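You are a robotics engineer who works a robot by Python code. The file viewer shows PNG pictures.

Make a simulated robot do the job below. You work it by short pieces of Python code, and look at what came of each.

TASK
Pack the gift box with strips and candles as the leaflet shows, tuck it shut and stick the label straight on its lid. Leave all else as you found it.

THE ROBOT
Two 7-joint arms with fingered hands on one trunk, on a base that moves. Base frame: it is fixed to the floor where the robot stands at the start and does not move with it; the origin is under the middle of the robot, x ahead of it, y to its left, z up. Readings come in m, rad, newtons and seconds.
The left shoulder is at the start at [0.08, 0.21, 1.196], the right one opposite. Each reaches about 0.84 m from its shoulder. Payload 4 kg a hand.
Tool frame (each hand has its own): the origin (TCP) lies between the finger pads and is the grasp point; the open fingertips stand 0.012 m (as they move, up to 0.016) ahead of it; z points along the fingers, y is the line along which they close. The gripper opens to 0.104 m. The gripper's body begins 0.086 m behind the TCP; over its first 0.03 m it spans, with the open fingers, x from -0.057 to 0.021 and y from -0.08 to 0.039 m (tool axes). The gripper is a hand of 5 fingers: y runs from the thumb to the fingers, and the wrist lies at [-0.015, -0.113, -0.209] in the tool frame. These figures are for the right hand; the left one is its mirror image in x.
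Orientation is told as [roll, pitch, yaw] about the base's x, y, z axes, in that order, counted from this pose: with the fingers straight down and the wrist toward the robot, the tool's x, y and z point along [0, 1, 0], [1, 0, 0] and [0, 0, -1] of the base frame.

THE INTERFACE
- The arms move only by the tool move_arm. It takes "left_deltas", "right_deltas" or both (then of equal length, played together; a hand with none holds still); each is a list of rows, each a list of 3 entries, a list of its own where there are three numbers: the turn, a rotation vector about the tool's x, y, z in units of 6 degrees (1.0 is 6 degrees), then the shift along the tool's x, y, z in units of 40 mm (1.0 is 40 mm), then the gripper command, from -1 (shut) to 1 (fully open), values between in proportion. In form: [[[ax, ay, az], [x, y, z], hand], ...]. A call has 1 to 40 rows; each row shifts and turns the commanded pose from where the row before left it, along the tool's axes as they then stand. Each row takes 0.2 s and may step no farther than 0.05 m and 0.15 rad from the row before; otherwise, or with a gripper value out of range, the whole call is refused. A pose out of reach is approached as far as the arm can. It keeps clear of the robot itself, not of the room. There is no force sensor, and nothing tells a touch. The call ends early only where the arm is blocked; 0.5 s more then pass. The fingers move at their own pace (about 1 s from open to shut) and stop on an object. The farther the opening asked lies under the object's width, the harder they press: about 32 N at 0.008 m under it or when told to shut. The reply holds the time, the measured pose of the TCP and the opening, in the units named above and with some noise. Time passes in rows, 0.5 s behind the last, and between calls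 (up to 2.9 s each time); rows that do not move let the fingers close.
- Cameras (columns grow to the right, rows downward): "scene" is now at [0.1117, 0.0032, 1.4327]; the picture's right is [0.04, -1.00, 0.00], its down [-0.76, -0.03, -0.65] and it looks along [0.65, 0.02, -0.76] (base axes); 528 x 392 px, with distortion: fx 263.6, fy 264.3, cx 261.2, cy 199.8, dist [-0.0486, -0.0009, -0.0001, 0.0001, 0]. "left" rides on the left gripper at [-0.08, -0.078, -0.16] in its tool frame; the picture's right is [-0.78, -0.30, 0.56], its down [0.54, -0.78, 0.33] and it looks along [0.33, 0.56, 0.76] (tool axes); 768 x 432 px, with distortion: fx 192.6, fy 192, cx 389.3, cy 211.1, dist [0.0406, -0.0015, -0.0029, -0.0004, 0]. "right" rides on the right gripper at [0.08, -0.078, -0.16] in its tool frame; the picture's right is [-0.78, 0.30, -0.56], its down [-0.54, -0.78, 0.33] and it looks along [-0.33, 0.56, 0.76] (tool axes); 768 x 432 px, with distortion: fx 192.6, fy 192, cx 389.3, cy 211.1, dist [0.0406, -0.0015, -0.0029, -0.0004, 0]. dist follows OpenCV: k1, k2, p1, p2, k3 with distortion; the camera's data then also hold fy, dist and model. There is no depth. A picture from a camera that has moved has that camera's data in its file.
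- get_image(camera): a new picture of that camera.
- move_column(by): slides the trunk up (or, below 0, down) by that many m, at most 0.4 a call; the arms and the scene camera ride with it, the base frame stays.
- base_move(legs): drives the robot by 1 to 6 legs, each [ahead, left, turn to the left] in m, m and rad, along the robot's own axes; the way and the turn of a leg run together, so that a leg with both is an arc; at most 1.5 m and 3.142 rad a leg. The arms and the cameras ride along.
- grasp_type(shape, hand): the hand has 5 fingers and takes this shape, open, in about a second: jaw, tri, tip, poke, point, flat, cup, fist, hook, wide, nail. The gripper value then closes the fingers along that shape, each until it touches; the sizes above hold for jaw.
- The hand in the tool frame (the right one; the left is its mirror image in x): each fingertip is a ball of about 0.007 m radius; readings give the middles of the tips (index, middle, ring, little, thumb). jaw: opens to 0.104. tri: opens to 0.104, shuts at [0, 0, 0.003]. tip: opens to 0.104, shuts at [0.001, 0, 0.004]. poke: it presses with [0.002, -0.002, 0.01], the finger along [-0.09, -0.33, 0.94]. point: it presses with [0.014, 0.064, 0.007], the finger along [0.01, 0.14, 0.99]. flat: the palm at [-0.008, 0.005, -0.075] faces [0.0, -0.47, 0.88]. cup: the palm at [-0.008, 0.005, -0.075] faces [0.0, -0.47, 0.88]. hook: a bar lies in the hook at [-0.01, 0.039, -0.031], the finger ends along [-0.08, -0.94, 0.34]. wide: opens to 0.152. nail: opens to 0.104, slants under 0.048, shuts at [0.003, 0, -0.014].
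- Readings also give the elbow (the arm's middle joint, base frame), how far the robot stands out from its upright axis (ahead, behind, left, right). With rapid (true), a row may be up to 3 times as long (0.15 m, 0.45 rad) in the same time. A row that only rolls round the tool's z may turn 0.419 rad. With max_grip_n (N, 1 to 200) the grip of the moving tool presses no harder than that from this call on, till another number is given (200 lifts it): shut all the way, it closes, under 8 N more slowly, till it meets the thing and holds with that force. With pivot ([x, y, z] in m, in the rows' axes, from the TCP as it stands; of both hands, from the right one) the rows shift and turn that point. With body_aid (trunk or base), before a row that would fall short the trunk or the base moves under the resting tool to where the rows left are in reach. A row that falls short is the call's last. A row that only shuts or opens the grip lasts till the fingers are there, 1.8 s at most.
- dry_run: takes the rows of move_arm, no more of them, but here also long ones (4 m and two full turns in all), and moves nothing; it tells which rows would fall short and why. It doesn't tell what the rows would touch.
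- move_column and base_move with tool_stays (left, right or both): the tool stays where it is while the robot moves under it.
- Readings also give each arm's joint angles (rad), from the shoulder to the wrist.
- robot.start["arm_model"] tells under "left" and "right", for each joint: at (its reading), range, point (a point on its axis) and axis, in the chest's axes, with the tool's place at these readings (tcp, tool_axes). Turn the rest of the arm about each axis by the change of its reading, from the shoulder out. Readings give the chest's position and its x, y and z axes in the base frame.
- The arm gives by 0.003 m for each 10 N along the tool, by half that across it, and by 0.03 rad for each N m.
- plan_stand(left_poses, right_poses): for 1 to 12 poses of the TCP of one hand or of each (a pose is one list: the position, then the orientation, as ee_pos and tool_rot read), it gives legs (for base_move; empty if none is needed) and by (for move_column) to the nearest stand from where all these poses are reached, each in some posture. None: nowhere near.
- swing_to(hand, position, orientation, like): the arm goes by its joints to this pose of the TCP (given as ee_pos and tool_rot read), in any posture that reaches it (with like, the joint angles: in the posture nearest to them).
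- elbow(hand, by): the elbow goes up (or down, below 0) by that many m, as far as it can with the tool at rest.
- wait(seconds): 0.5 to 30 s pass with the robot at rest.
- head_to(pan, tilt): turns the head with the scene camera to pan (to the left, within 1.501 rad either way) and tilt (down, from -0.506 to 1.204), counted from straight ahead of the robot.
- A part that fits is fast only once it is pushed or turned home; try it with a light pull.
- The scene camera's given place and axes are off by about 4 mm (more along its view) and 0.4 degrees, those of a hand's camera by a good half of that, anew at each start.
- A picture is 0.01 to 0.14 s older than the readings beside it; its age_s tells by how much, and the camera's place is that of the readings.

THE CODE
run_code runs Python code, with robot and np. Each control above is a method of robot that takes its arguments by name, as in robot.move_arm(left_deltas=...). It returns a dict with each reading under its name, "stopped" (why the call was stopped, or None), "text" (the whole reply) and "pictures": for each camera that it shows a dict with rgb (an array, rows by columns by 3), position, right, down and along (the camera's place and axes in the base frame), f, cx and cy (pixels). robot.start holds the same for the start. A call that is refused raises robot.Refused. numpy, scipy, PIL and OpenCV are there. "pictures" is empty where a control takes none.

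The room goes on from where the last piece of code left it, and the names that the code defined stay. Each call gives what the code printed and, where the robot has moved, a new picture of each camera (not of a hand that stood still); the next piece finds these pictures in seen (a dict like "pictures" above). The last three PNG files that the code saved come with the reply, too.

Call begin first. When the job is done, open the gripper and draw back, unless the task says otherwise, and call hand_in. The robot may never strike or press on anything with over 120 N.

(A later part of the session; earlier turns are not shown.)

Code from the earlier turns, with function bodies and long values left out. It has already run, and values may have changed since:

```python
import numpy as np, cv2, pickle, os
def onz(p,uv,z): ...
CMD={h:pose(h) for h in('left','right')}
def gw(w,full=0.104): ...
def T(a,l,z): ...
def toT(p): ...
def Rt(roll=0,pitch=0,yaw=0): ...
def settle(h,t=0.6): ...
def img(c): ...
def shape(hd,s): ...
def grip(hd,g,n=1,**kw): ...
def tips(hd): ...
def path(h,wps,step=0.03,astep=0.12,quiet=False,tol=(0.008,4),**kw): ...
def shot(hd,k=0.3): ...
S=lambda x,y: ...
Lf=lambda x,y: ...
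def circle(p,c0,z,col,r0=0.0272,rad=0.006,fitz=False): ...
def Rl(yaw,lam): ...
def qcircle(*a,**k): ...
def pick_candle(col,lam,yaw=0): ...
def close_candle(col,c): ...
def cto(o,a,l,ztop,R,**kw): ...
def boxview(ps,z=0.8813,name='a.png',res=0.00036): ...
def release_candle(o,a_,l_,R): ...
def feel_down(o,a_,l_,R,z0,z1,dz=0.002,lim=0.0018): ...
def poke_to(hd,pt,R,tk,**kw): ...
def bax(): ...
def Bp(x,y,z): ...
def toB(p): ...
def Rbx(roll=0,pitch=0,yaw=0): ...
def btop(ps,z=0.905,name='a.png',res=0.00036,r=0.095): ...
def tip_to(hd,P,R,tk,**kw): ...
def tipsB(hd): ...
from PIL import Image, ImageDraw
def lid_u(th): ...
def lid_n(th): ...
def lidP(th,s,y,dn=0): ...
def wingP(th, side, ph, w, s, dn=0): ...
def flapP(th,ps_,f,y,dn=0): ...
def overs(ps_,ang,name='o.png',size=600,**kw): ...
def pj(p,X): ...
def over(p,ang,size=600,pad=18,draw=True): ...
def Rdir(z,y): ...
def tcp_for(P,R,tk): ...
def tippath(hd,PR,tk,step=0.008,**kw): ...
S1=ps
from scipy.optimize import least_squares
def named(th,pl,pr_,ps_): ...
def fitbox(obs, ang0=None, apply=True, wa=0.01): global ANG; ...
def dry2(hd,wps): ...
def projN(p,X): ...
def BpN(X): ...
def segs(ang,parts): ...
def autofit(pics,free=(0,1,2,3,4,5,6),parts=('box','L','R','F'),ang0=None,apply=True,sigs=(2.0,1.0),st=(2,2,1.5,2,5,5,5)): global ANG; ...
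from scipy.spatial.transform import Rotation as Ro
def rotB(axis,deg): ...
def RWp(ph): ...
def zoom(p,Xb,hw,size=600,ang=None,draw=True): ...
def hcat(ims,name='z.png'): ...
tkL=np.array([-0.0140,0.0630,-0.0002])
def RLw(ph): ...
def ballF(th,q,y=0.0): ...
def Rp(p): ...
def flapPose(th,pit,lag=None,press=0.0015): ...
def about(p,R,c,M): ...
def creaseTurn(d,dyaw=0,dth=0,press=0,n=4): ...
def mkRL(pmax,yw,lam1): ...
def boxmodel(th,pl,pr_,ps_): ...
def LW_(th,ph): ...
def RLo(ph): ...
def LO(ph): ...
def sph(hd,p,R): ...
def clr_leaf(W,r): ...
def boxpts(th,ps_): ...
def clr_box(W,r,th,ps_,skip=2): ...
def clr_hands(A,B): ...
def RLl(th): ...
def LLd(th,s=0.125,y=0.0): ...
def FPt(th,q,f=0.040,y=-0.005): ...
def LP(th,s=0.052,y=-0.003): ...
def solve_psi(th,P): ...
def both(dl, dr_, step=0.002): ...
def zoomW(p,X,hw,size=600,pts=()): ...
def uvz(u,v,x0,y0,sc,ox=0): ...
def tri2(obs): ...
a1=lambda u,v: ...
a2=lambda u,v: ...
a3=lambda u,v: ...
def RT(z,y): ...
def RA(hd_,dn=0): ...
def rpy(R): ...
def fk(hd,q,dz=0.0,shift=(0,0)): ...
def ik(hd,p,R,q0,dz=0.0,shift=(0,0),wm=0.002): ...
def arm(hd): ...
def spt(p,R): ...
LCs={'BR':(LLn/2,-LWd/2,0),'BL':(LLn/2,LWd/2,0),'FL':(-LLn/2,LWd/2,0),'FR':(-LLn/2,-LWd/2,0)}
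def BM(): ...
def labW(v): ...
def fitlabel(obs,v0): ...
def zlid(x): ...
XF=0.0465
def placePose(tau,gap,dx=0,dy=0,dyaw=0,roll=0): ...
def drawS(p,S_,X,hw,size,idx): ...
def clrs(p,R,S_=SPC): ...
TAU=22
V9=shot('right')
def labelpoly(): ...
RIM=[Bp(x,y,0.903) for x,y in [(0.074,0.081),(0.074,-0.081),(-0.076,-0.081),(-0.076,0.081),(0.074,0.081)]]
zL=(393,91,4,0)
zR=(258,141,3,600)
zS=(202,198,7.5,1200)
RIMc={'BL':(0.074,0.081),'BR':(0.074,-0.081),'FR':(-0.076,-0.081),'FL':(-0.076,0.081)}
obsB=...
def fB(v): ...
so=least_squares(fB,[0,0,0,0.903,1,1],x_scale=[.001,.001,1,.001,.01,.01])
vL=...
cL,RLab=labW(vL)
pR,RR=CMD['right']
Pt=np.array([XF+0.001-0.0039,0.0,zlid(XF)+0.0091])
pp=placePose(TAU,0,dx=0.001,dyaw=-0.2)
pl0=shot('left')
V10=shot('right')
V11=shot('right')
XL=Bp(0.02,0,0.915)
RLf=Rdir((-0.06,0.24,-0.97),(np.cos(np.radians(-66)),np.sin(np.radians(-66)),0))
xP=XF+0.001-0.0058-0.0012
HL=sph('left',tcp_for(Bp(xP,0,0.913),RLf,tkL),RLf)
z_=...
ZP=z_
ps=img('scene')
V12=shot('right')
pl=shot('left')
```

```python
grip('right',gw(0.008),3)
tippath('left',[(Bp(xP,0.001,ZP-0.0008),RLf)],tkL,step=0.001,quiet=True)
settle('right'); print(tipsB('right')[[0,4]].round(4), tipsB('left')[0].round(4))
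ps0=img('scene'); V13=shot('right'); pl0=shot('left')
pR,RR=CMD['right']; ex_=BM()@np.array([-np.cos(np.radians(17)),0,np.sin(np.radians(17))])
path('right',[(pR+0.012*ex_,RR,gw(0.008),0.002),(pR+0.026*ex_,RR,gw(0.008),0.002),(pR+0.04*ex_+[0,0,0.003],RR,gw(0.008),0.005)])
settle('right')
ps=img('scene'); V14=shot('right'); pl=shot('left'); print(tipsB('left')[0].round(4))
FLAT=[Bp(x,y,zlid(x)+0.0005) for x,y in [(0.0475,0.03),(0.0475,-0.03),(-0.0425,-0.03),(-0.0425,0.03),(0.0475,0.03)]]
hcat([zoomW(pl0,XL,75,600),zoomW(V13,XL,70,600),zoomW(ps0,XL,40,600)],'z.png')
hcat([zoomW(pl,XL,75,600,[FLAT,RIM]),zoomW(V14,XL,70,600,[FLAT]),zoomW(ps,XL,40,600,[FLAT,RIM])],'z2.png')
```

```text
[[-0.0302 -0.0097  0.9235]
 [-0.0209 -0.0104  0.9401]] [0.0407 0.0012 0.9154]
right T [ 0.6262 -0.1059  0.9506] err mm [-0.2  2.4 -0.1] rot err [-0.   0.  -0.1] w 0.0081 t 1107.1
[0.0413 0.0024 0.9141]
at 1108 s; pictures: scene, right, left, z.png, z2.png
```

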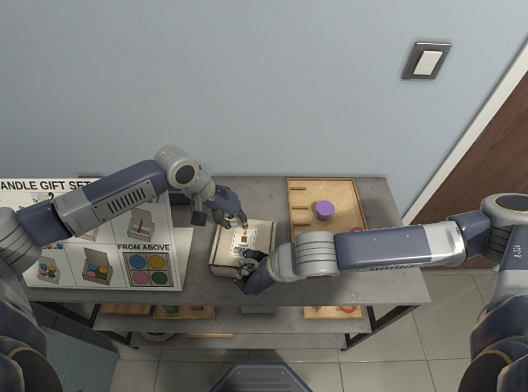

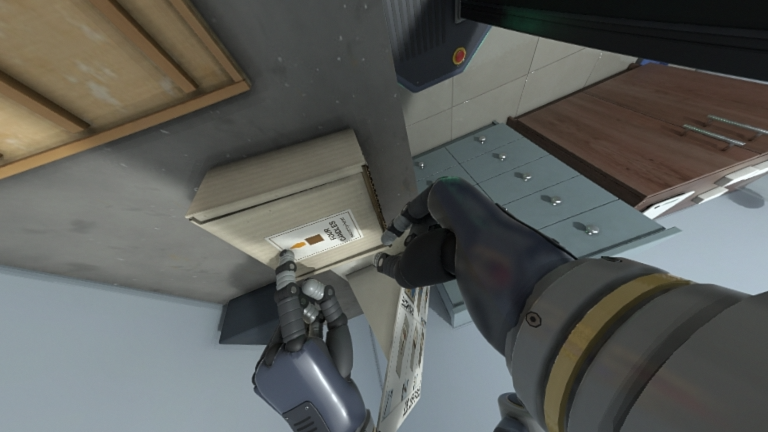

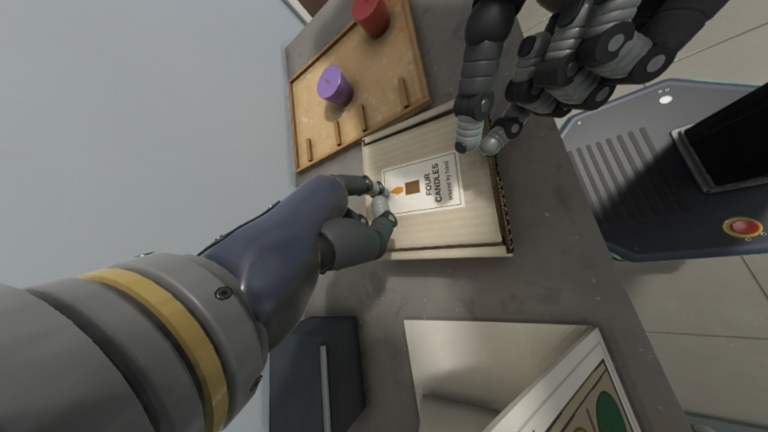

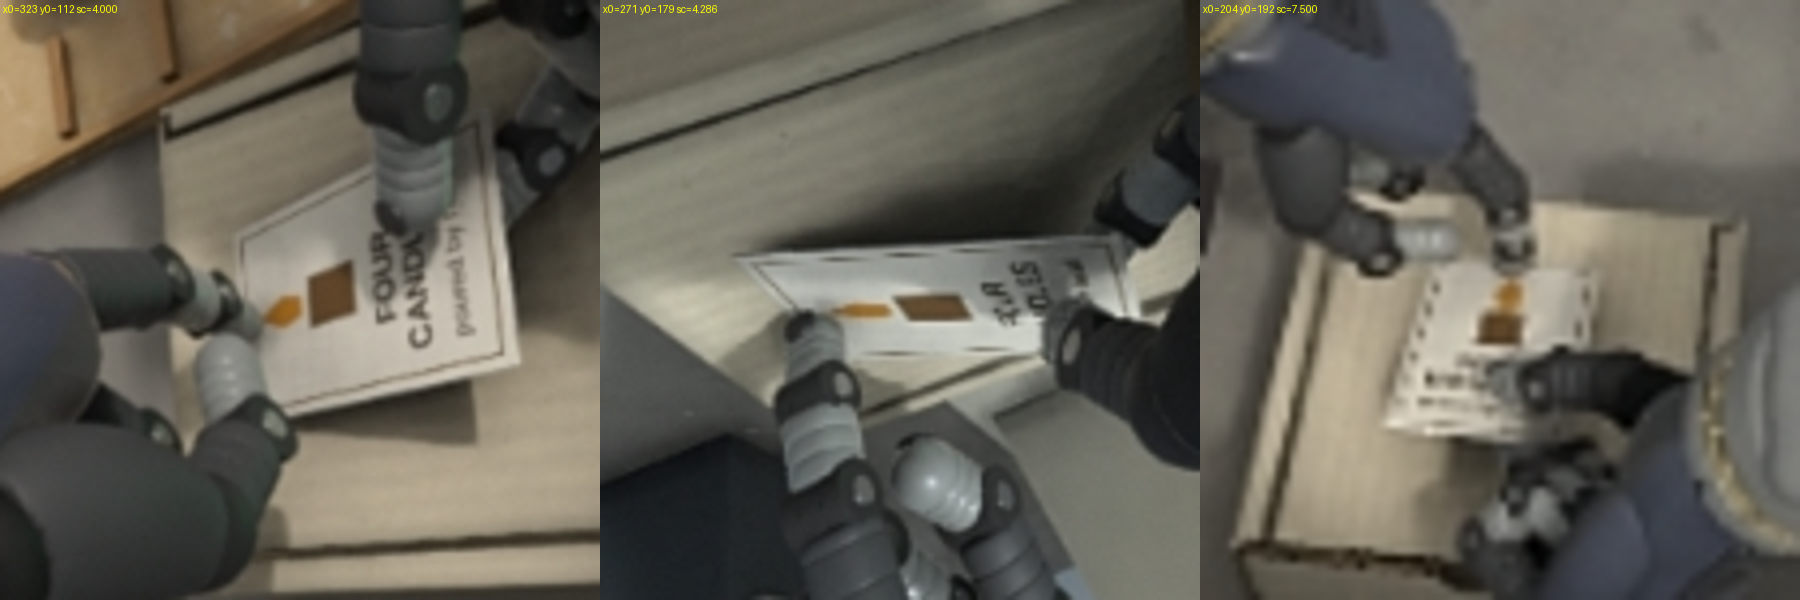

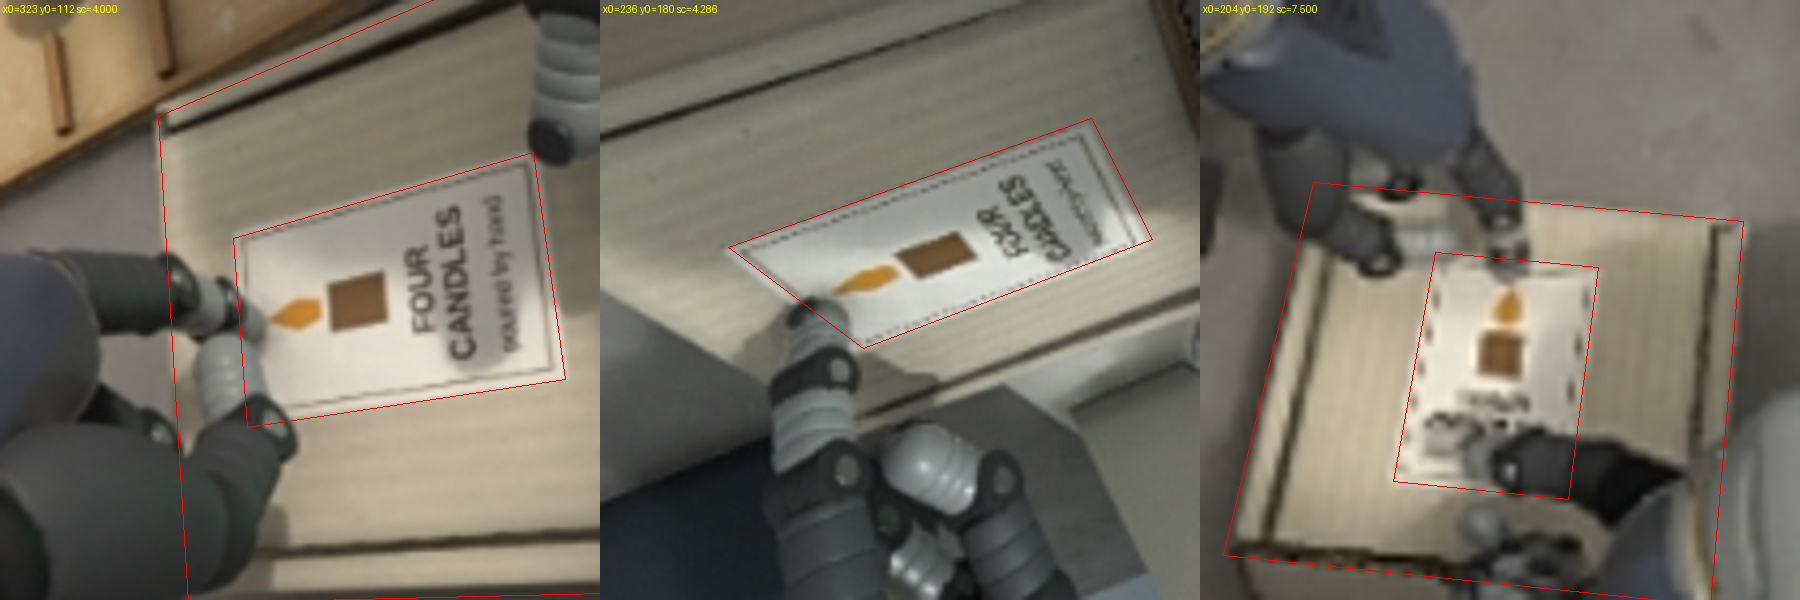

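```python
def pressL(x,y,R=None,lim=0.0026,first=False):
    R=RLf if R is None else R; z0=zlid(x)+0.0075
    if not first: tippath('left',[(Bp(x,y,z0+0.012),R)],tkL,step=0.012,quiet=True)
    z_=z0+0.001
    for i in range(6):
        tippath('left',[(Bp(x,y,z_),R)],tkL,step=0.003,quiet=True); zz=[]
        for j in range(2): settle('left',0.5); zz.append(tipsB('left')[0])
        tz=np.mean(zz,0); e_=tz[2]-z_
        if e_>lim: break
        z_-=max(0.001,min(0.002,lim+0.0004-max(e_,0)))
    print('press',(x,y),'cmd',round(z_,4),'tip',tz.round(4),'err mm',round(e_*1000,1))
    tippath('left',[(Bp(x,y,z0+0.012),R)],tkL,step=0.005,quiet=True)
pR,RR=CMD['right']
path('right',[(pR+(Bp(0.0,-0.04,0.04)-Bp(0,0,0)),RR,gw(0.008),0.015),(T(0.68,-0.24,1.02),RR,gw(0.008),0.025)],quiet=True)
pressL(xP,0.001,first=True)
pressL(0.002,0.0)
ps=img('scene'); pr=shot('right'); pl=shot('left')
hcat([zoomW(pl,XL,85,600,[FLAT,RIM]),zoomW(pr,XL,60,600,[FLAT]),zoomW(ps,XL,40,600,[FLAT,RIM])],'z2.png')
```

```text
press (0.0405, 0.001) cmd 0.9074 tip [0.0403 0.0005 0.9109] err mm 3.6
press (0.002, 0.0) cmd 0.9075 tip [ 0.0044 -0.0009  0.9112] err mm 3.7
at 1126 s; pictures: scene, right, left, z2.png
```

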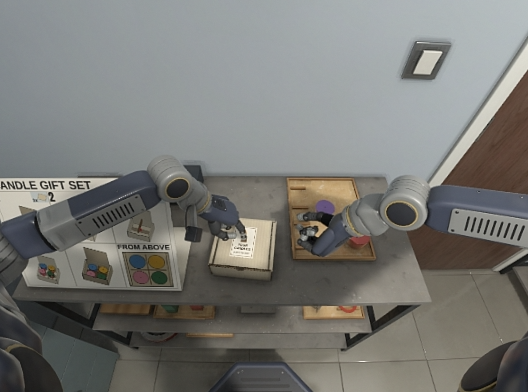

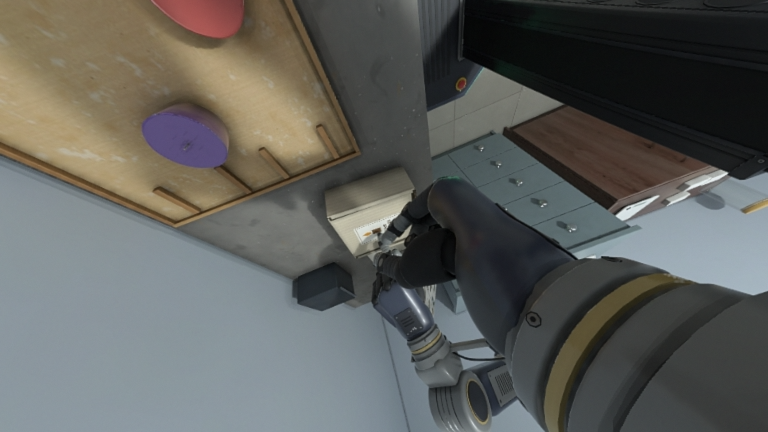

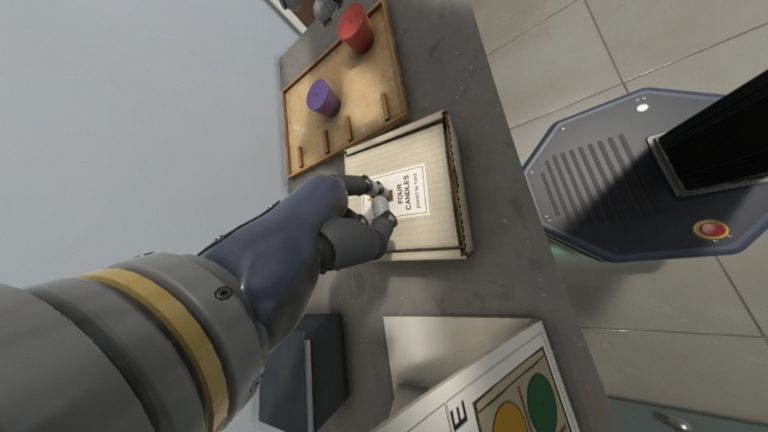

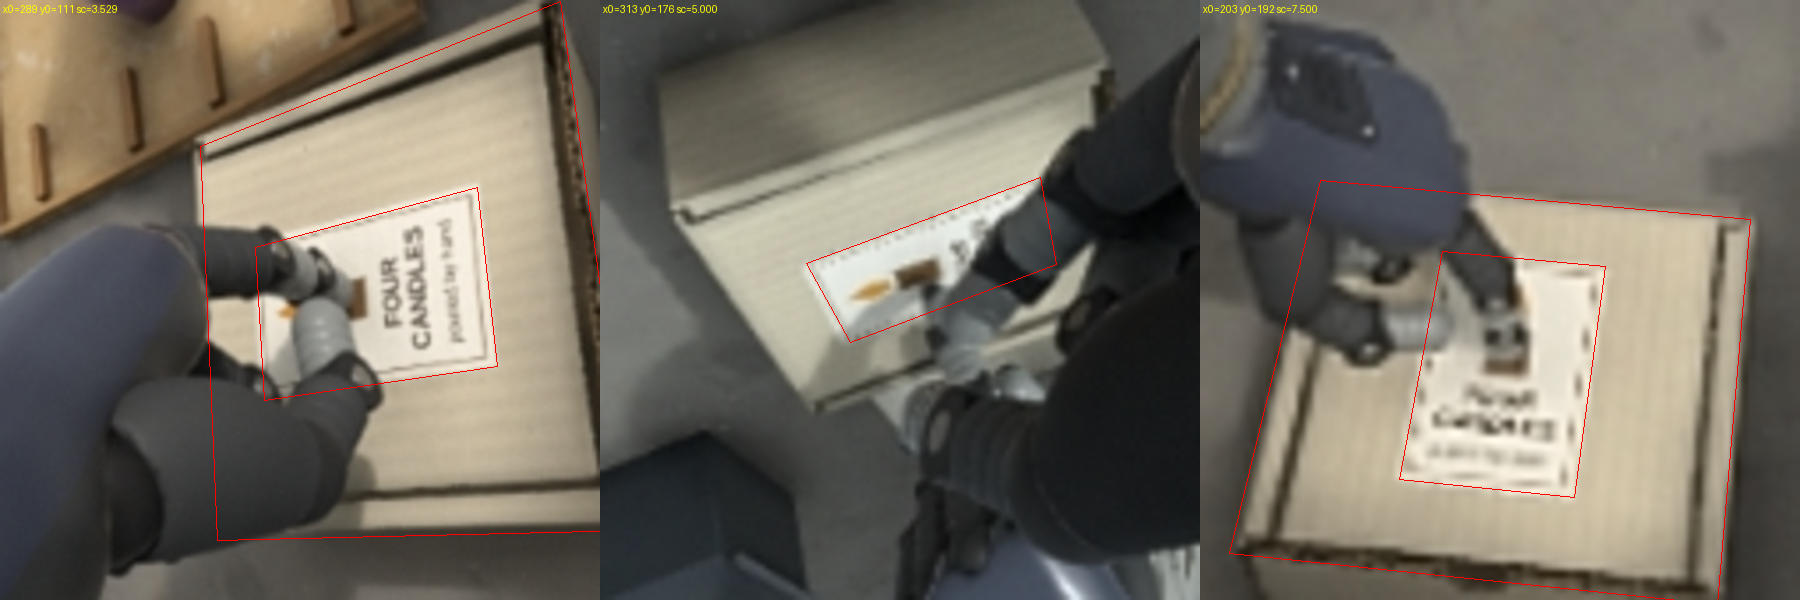

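```python
RLg=Rdir((-0.02,0.28,-0.96),(np.cos(np.radians(-58)),np.sin(np.radians(-58)),0))
PTS=[(-0.016,0.0),(-0.033,0.0),(-0.033,-0.02),(0.002,-0.02),(0.037,-0.02),(0.02,0.0),(0.037,0.02),(0.002,0.02),(-0.033,0.02)]
print([round(clr_leaf(*sph('left',tcp_for(Bp(x,y,0.908),RLg,tkL),RLg))*1000) for x,y in PTS])
dry2('left',[(tcp_for(Bp(x,y,0.908),RLg,tkL),RLg,0) for x,y in PTS])
for x,y in PTS: pressL(x,y,RLg,lim=0.0024)
ps=img('scene'); pr=shot('right'); pl=shot('left')
hcat([zoomW(pl,XL,85,600,[FLAT,RIM]),zoomW(pr,XL,60,600,[FLAT]),zoomW(ps,XL,40,600,[FLAT,RIM])],'z2.png')
```

```text
[62, 66, 84, 79, 67, 56, 32, 40, 48]
every row is in reach
press (-0.016, 0.0) cmd 0.9083 tip [-0.0136 -0.0001  0.9112] err mm 2.8
press (-0.033, 0.0) cmd 0.9053 tip [-0.0311 -0.0011  0.909 ] err mm 3.8
press (-0.033, -0.02) cmd 0.9073 tip [-0.0301 -0.0197  0.9102] err mm 3.0
press (0.002, -0.02) cmd 0.9075 tip [ 0.0035 -0.02    0.9102] err mm 2.7
press (0.037, -0.02) cmd 0.9085 tip [ 0.0391 -0.0216  0.9111] err mm 2.6
press (0.02, 0.0) cmd 0.9082 tip [ 0.0221 -0.0014  0.9121] err mm 4.0
press (0.037, 0.02) cmd 0.9089 tip [0.038  0.0182 0.9125] err mm 3.6
press (0.002, 0.02) cmd 0.9072 tip [0.0032 0.0177 0.912 ] err mm 4.8
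press (-0.033, 0.02) cmd 0.9063 tip [-0.032   0.0167  0.9099] err mm 3.6
at 1190 s; pictures: scene, left, z2.png
```

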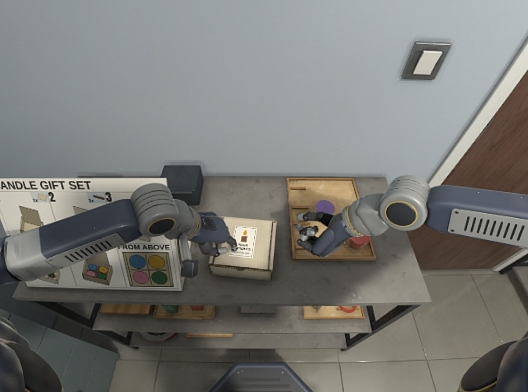

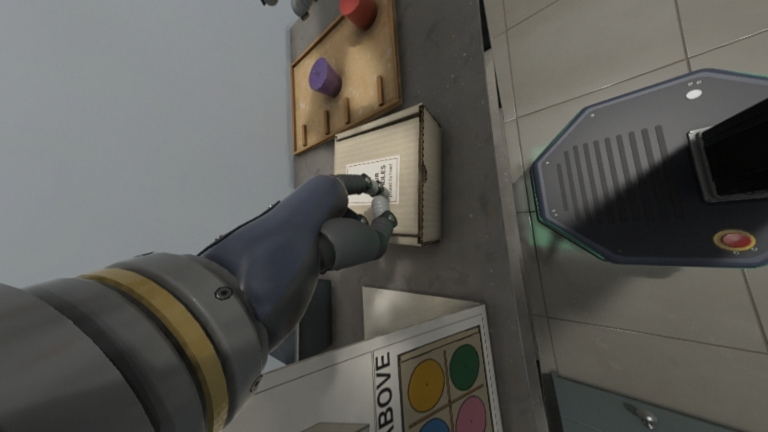

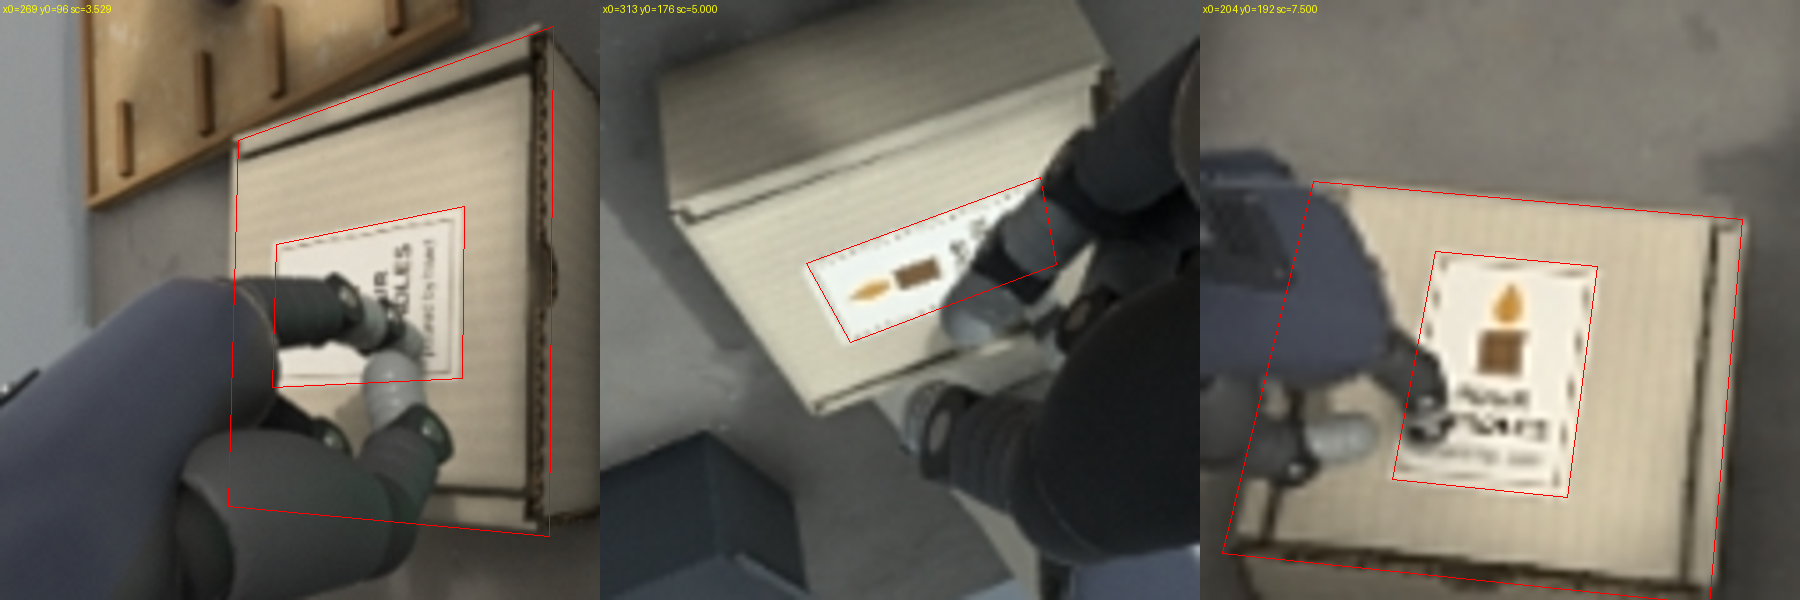

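```python
tippath('left',[(Bp(0.06,0.05,1.0),RLg)],tkL,step=0.015,quiet=True); settle('left')
pl_b=shot('left'); ps_b=img('scene')
tippath('left',[(Bp(-0.02,-0.008,0.925),RLg),(Bp(-0.02,-0.008,0.9092),RLg)],tkL,step=0.008,quiet=True); settle('left'); print(tipsB('left')[0].round(4))
tippath('left',[(Bp(-0.02,0.004,0.9092),RLg)],tkL,step=0.0015,quiet=True); settle('left'); print(tipsB('left')[0].round(4))
tippath('left',[(Bp(-0.02,0.004,0.925),RLg),(Bp(0.06,0.05,1.0),RLg)],tkL,step=0.01,quiet=True); settle('left')
pl_c=shot('left'); ps_c=img('scene')
btop([pl_b,pl_c,ps_c],0.9025,'top.png')
```

```text
[-0.0195 -0.0069  0.9118]
[-0.0182  0.003   0.9098]
at 1203 s; pictures: scene, left, top.png
```

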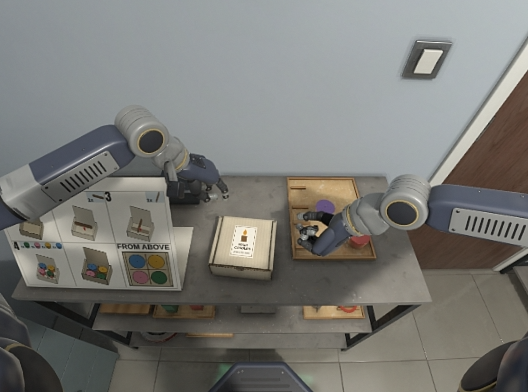

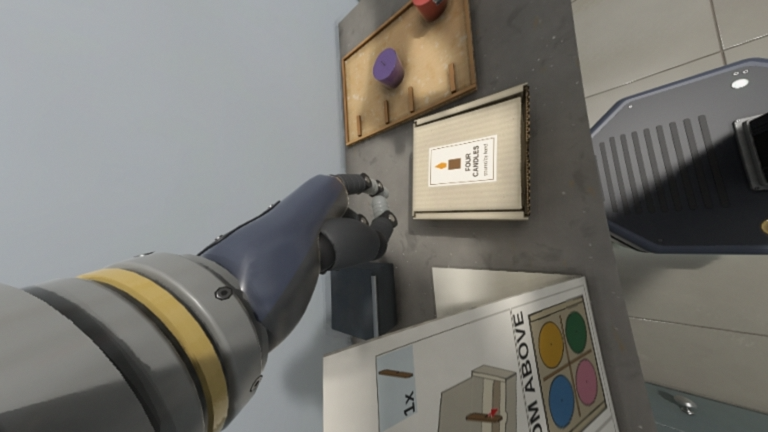

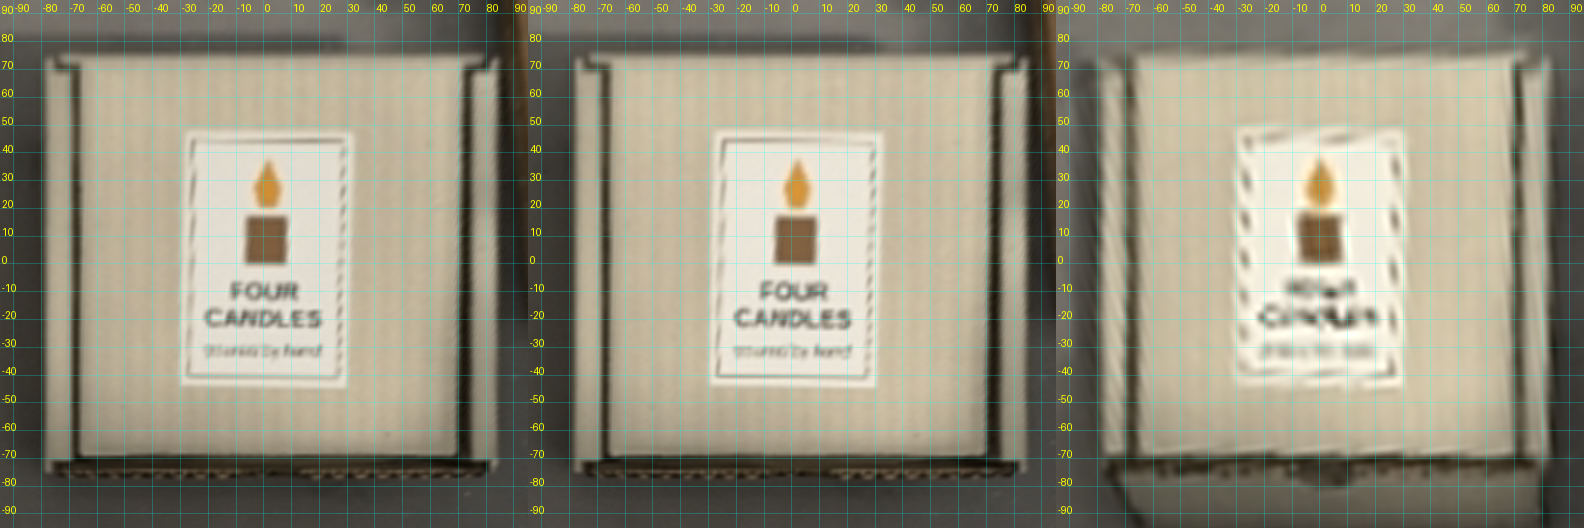

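```python
pL,RL=CMD['left']
path('left',[(pL+[0,0,0.12],RL,None,0.03),(T(0.62,0.08,1.21),Rt(yaw=-45),None,0.03)],quiet=True)
shape('left','jaw'); grip('left',1,2)
pR,RR=CMD['right']
w_=[(T(0.66,-0.30,1.10),RR,1,0.025)]
dry2('right',[(p,R,g) for p,R,g,s in w_])
path('right',w_)
shape('right','jaw'); grip('right',1,2)
settle('right',15)
ps=img('scene'); pl=shot('left'); pr=shot('right')
print('purple',toT(np.asarray(onz(ps,np.array([324,208]),0.888)).reshape(-1)[:3]).round(3))
a_=Image.fromarray(S1['rgb']).crop((0,150,440,310)).resize((1320,480),Image.BICUBIC); b_=Image.fromarray(ps['rgb']).crop((0,150,440,310)).resize((1320,480),Image.BICUBIC)
o=Image.new('RGB',(1320,960)); o.paste(a_,(0,0)); o.paste(b_,(0,480)); o.save('cmp.png')
hcat([zoomW(pl,Bp(0,0,0.89),55,600),zoomW(ps,Bp(0,0,0.89),45,600)],'z.png')
Image.fromarray(robot.start['pictures']['scene']['rgb']).resize((1056,784),Image.BICUBIC).save('start.png')
```

```text
every row is in reach
right T [ 0.6602 -0.2985  1.0982] err mm [ 0.2  1.5 -1.8] rot err [-0.  -0.   0.1] w 0.1039 t 1208.9
purple [ 0.814 -0.336  0.888]
at 1226 s; pictures: scene, right, left, cmp.png, z.png, start.png
```

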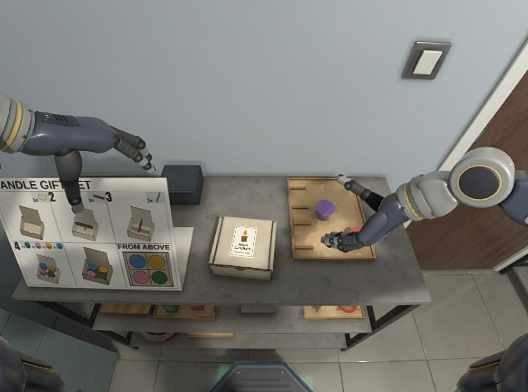

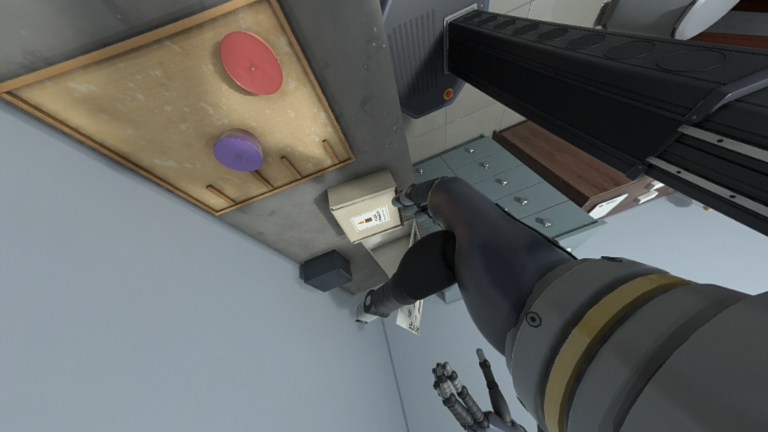

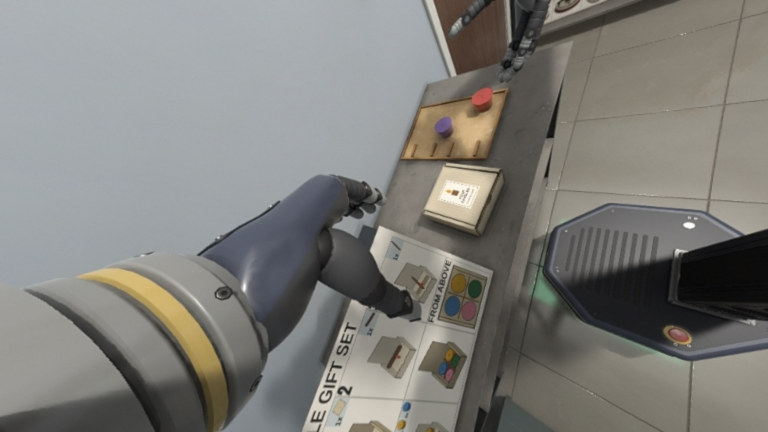

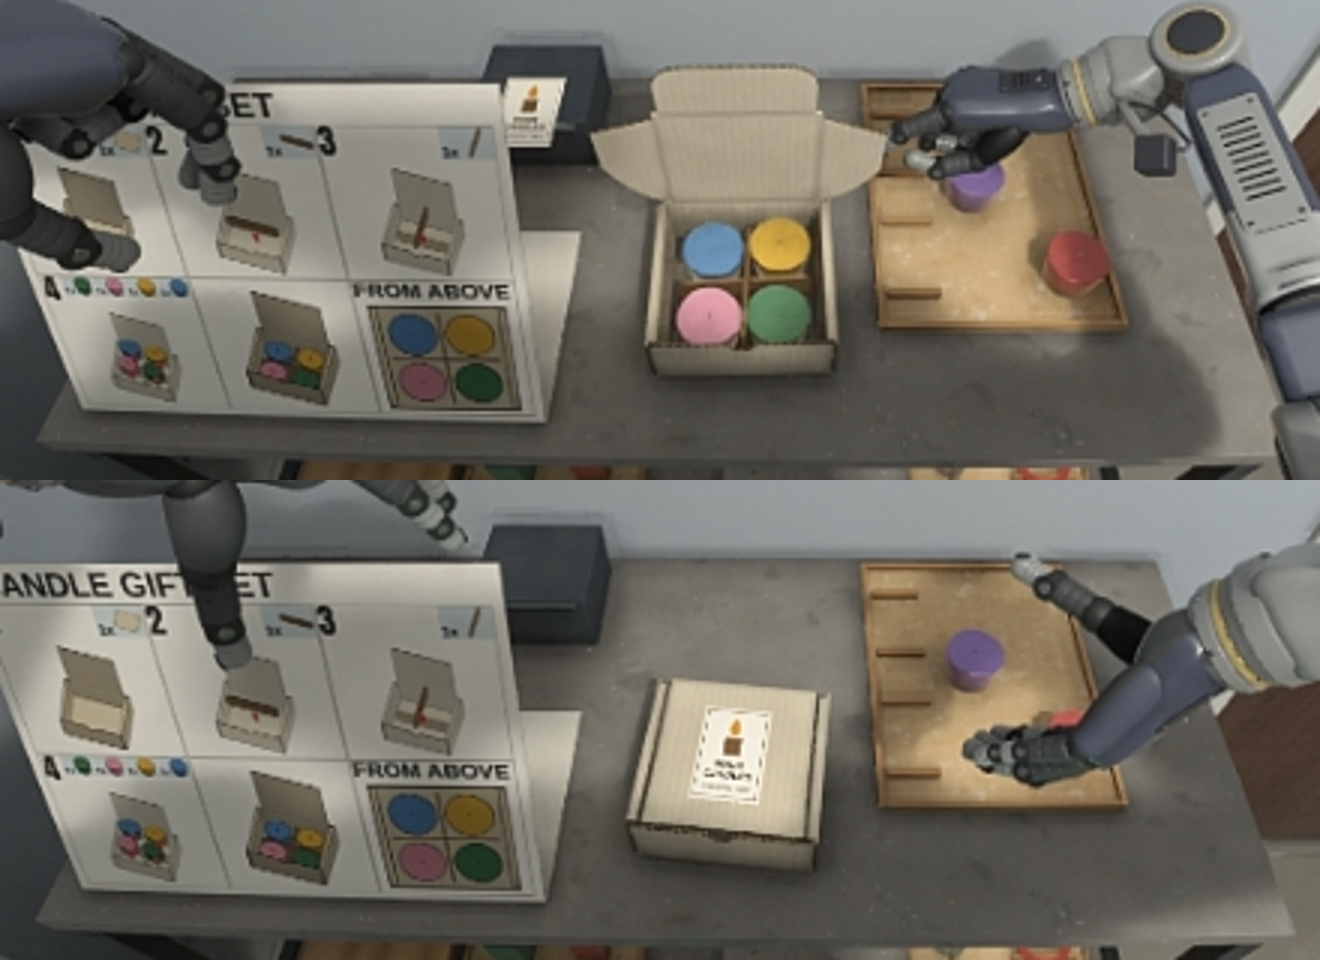

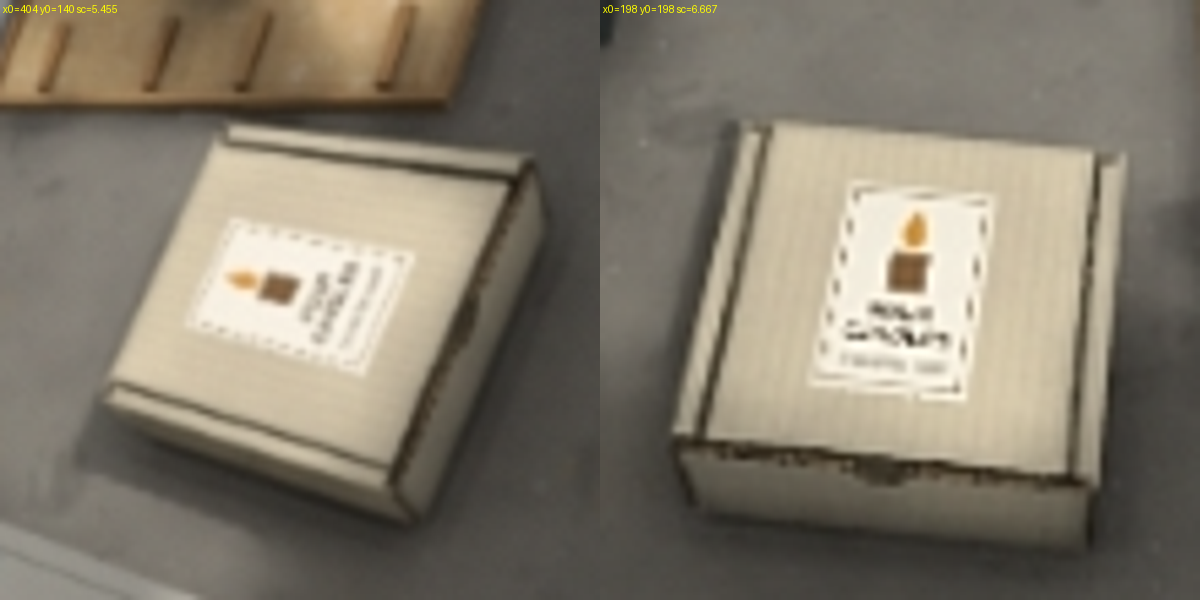

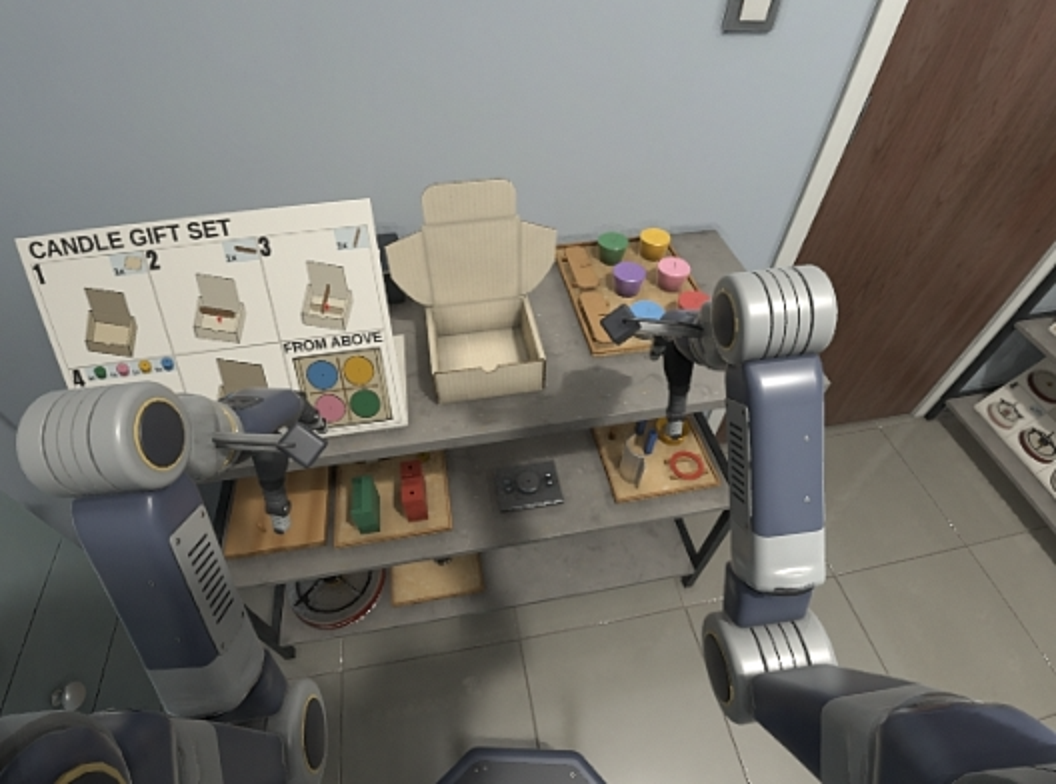

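Request:
hand_in()

```text
Handed in.
```

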